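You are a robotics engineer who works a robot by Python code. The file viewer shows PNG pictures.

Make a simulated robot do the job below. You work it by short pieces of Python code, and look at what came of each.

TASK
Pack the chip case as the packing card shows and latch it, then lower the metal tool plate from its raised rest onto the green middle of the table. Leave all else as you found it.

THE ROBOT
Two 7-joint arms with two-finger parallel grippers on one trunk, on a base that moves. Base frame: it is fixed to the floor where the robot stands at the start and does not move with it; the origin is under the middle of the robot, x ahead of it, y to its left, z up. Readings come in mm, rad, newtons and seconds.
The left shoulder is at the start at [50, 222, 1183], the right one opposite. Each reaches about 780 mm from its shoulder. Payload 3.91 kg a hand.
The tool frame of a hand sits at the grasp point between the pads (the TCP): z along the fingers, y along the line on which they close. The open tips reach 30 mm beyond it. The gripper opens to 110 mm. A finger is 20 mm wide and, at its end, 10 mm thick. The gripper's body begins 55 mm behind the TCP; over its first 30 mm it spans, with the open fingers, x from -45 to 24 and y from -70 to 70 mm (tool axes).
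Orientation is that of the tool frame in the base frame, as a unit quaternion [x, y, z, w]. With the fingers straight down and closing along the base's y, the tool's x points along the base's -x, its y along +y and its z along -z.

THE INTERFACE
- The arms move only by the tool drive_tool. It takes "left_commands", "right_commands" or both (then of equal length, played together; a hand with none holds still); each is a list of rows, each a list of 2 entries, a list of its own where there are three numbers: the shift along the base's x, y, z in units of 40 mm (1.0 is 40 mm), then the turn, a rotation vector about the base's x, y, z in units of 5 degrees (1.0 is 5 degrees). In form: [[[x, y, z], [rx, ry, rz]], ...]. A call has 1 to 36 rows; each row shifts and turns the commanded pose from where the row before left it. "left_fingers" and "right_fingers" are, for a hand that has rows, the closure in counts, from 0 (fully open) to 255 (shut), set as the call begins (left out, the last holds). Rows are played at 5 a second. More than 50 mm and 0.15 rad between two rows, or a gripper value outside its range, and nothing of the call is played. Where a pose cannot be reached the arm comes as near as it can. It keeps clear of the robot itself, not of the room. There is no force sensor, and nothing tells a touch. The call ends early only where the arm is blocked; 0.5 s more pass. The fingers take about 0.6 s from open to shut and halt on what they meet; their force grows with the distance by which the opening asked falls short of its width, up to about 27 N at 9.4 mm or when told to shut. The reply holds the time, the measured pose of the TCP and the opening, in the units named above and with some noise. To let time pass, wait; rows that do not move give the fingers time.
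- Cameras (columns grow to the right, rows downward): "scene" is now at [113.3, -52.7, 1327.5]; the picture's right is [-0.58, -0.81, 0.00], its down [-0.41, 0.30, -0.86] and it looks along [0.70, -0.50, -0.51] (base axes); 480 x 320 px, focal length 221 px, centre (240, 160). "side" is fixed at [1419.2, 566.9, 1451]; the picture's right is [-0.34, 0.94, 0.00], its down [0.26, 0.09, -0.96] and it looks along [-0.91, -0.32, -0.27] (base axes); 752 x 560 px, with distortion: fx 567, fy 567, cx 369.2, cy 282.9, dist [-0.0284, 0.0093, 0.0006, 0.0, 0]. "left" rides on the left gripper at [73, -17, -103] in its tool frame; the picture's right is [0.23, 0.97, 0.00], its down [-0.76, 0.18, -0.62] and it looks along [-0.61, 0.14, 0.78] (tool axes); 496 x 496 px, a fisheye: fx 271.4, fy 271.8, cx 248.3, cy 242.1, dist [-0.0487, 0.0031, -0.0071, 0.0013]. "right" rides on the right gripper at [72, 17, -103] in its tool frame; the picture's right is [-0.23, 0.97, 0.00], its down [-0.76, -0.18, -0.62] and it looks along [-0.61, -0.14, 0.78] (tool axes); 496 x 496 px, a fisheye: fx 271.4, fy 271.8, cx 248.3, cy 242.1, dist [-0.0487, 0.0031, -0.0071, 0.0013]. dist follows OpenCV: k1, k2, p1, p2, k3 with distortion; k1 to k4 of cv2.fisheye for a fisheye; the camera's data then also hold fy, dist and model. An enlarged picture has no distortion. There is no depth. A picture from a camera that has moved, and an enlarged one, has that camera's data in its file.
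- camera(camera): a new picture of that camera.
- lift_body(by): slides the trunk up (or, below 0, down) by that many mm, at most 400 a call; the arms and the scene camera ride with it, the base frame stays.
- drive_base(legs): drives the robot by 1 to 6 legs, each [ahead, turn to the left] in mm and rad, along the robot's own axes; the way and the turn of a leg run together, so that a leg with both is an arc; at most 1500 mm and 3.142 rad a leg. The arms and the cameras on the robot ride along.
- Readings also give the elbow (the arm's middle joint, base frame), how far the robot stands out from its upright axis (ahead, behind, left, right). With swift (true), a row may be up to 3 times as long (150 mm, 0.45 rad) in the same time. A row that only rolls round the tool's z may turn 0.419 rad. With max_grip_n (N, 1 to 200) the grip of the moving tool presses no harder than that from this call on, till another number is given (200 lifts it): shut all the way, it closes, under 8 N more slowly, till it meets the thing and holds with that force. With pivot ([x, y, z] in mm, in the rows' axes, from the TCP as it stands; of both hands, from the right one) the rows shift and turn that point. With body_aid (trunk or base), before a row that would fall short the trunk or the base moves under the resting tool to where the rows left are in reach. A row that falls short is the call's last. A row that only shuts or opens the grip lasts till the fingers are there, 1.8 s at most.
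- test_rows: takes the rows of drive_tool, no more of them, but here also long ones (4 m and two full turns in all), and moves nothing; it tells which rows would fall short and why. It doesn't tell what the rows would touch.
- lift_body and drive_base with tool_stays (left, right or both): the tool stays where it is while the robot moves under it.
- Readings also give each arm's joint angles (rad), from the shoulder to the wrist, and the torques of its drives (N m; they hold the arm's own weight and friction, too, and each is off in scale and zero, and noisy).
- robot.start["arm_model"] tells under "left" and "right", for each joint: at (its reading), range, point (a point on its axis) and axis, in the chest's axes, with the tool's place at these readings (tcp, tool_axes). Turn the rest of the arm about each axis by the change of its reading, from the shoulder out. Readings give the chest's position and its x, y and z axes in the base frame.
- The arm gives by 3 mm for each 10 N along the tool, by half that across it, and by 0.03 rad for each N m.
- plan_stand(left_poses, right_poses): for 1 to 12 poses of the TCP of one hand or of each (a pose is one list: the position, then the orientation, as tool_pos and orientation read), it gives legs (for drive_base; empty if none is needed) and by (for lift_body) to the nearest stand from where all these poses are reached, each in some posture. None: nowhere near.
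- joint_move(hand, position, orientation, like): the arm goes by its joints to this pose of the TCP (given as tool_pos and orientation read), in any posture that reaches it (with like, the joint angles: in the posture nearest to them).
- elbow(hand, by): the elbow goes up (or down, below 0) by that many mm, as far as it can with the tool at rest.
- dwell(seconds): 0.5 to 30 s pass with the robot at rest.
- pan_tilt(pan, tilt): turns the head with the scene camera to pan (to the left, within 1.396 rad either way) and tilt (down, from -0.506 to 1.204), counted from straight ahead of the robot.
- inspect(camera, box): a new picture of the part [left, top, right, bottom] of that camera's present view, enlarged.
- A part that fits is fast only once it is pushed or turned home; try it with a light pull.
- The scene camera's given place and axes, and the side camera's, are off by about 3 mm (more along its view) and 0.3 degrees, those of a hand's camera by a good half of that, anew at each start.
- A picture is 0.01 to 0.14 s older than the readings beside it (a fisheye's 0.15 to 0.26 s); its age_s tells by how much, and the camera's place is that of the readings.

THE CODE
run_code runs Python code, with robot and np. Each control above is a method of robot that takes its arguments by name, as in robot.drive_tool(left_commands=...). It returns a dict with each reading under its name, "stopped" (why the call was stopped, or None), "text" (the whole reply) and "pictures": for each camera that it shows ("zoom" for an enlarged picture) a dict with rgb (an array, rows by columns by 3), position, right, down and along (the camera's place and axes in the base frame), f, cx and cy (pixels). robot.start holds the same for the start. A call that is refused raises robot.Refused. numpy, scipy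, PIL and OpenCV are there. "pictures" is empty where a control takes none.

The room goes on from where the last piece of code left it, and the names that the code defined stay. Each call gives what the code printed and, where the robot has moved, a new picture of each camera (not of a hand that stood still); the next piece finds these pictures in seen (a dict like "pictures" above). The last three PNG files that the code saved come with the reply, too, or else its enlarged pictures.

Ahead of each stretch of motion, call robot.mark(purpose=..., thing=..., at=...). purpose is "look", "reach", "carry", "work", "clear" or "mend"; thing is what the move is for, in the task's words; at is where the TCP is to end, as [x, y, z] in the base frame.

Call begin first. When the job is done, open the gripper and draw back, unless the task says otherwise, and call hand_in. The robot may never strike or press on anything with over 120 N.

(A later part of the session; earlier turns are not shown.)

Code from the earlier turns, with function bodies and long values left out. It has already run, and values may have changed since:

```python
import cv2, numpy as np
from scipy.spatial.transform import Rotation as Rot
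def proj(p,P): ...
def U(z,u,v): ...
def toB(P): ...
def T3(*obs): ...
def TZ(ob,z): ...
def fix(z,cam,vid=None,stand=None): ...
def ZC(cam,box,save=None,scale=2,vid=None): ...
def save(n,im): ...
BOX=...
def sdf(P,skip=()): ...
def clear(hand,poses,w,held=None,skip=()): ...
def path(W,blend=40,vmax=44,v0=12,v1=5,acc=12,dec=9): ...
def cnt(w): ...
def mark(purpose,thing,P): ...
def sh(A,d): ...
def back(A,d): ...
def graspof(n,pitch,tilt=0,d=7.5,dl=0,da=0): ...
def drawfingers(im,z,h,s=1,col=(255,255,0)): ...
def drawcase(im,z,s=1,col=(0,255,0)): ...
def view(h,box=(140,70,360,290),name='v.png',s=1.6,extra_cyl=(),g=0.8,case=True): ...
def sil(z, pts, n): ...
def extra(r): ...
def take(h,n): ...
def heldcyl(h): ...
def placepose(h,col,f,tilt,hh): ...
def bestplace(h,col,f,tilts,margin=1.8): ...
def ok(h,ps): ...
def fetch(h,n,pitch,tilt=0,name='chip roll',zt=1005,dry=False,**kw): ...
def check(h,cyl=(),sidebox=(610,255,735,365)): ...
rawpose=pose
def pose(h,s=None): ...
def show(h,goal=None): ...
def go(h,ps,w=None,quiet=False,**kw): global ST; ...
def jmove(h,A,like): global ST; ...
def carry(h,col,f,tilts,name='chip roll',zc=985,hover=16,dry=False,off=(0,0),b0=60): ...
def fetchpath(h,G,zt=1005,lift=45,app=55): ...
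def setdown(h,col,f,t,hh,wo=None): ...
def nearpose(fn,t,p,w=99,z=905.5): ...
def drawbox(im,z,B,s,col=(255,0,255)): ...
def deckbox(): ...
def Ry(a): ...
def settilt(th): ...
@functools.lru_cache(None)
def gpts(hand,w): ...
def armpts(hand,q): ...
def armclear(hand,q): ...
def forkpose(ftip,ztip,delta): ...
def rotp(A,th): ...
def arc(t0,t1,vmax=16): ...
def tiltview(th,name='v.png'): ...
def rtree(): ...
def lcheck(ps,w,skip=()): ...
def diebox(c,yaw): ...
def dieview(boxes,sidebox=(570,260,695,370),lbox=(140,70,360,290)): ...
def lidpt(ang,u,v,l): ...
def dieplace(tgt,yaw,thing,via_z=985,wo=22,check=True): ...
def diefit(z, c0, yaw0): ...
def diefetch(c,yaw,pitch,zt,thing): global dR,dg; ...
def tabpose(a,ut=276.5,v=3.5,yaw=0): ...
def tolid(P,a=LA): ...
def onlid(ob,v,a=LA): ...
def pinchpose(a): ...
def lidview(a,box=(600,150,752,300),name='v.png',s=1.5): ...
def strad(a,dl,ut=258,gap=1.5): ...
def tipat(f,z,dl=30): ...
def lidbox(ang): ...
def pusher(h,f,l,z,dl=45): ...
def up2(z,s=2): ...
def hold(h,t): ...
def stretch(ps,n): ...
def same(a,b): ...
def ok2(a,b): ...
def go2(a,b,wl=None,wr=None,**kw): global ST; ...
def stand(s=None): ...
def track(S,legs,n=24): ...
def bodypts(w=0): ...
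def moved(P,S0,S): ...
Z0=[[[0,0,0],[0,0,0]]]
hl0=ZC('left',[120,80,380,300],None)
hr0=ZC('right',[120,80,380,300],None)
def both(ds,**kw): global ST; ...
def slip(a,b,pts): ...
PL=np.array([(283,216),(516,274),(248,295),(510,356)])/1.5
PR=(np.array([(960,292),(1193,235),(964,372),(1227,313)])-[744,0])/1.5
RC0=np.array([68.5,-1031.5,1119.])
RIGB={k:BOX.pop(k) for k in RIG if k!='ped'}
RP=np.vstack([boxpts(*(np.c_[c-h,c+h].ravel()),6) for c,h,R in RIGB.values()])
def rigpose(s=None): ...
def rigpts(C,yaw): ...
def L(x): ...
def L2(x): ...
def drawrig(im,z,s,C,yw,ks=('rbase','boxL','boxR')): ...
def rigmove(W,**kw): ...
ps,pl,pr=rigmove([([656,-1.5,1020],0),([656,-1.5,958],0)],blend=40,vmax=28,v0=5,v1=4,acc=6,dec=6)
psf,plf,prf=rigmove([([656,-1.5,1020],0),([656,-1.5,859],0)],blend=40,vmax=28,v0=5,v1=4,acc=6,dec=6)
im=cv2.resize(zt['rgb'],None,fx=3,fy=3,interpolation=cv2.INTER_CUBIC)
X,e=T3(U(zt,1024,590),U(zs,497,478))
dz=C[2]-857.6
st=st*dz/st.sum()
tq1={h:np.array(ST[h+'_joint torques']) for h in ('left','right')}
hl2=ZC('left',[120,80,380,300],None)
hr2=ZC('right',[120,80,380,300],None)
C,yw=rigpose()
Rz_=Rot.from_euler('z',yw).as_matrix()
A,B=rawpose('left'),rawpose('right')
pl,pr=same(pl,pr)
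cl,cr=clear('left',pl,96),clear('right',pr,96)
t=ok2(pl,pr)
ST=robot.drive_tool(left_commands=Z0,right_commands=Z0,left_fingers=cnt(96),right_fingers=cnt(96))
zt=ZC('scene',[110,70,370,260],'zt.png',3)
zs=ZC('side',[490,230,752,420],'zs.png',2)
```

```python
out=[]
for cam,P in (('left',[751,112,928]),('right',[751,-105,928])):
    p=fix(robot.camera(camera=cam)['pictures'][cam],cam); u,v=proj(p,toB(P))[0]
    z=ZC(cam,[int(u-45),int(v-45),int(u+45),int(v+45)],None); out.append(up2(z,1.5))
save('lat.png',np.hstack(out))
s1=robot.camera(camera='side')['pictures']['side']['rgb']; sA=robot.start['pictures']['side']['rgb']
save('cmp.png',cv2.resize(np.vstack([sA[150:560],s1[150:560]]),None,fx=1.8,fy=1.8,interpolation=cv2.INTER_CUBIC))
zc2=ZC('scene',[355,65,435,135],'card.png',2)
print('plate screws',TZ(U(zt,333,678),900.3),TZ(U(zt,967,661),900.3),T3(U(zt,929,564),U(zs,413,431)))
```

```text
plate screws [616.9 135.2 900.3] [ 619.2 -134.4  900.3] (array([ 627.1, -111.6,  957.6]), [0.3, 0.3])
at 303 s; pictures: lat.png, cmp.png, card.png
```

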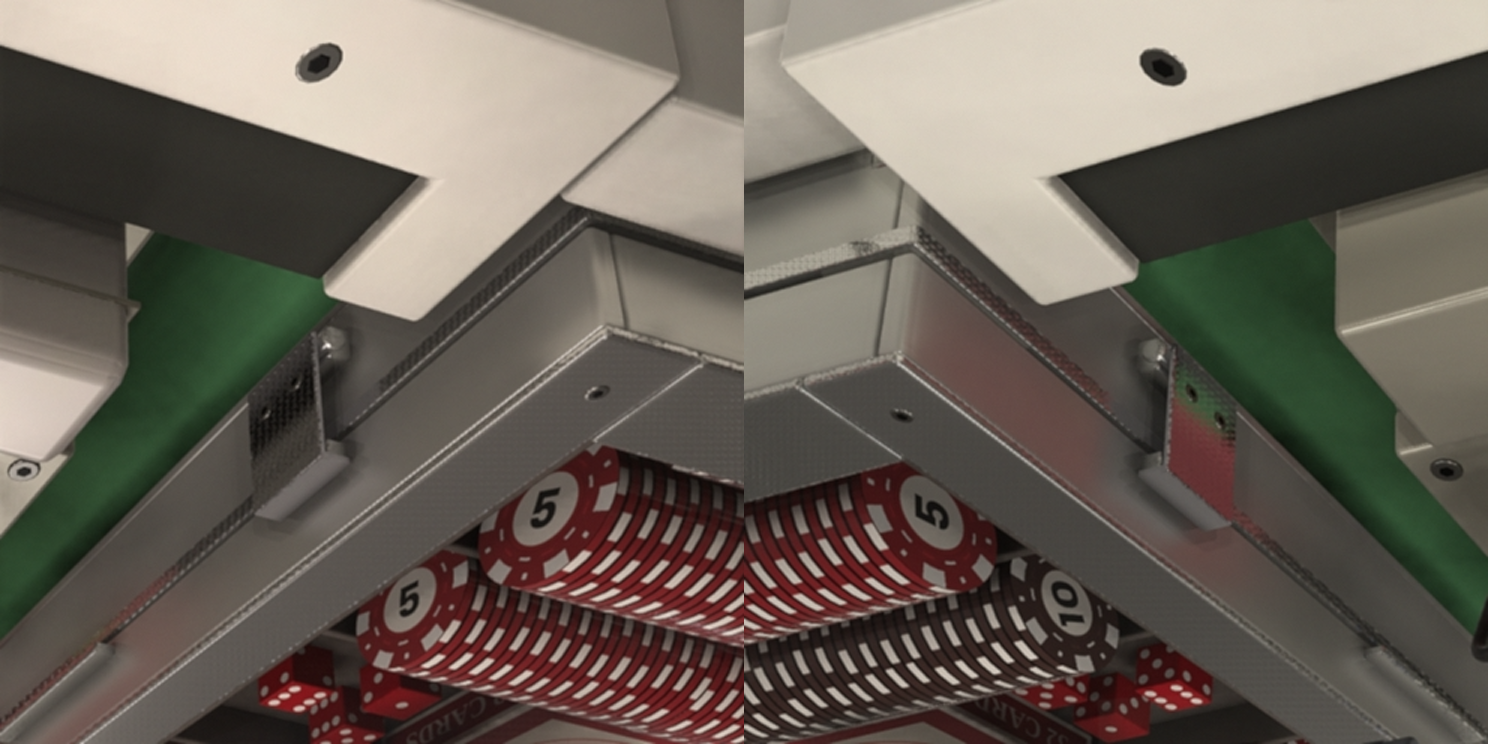

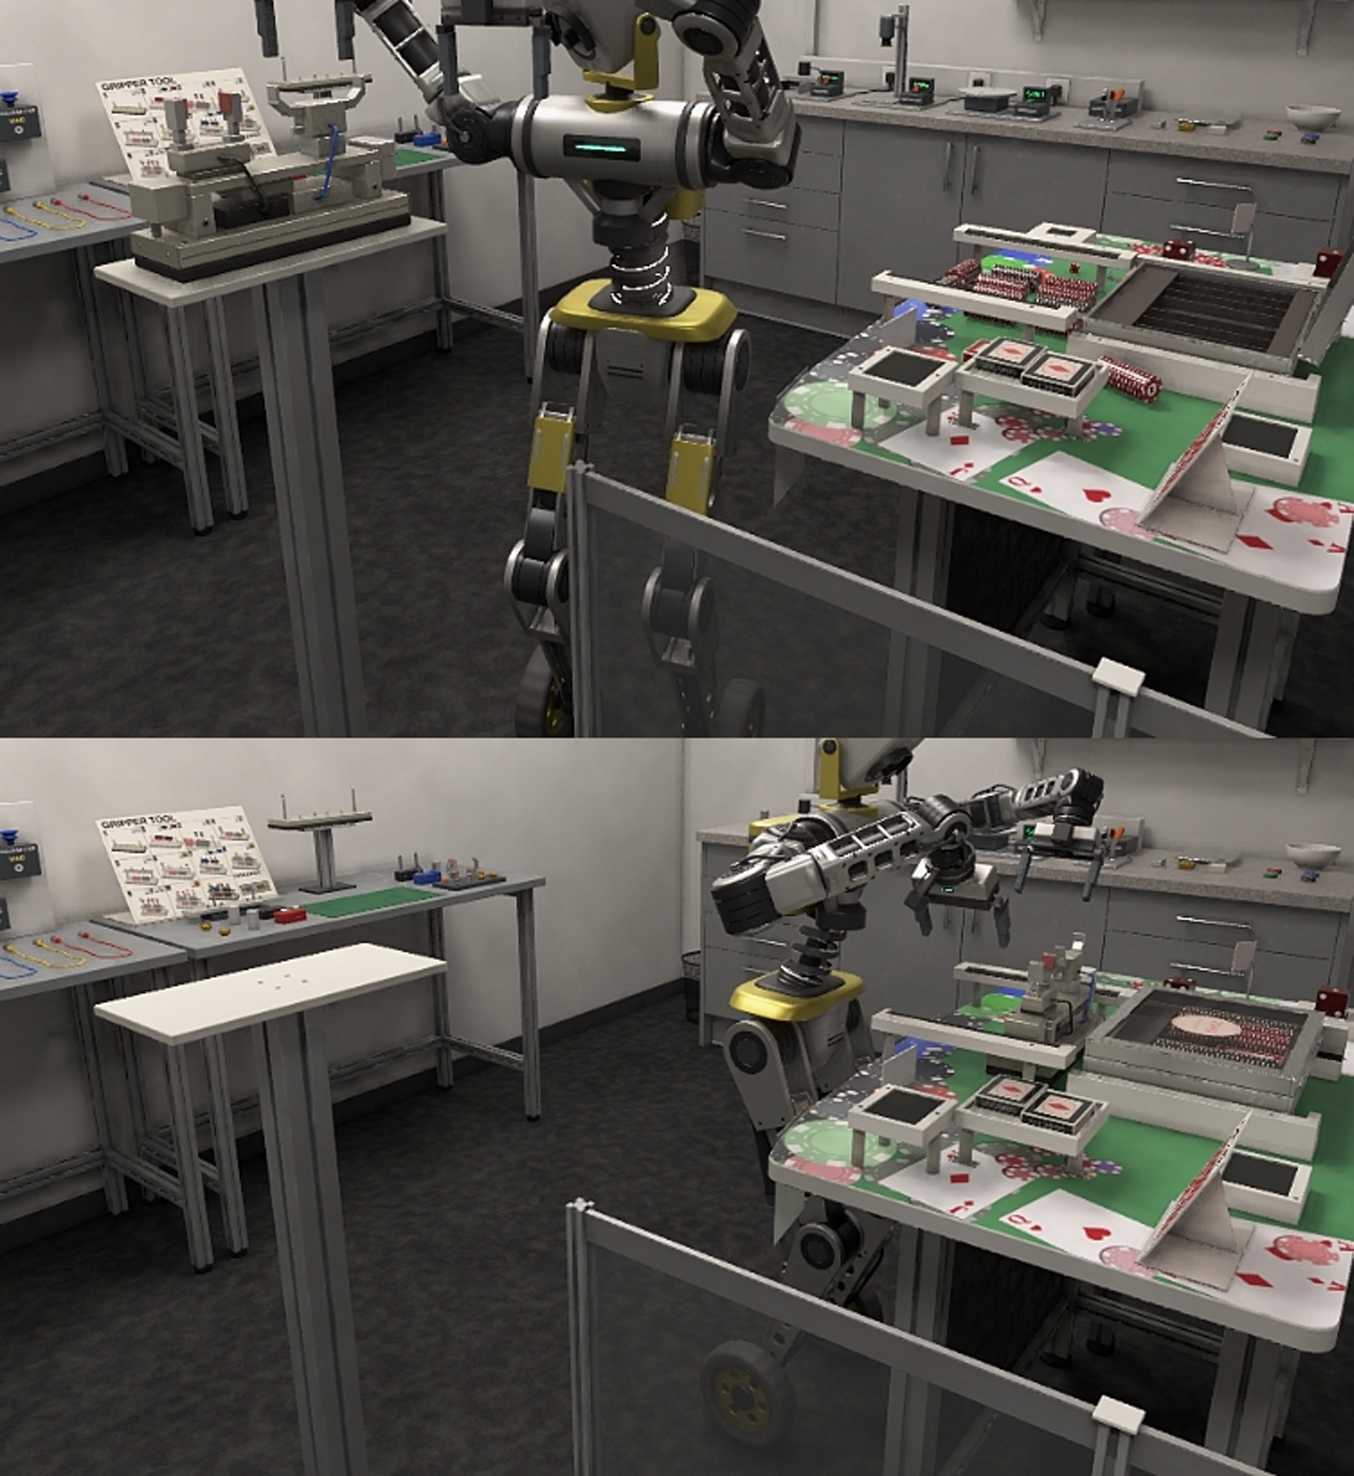

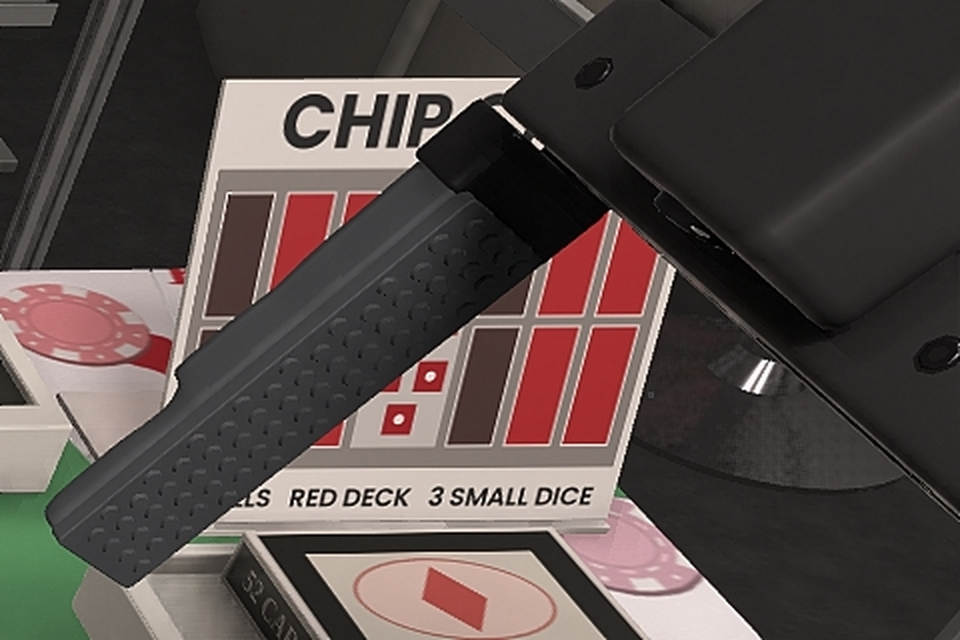

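Request:
hand_in()

```text
Handed in.
```

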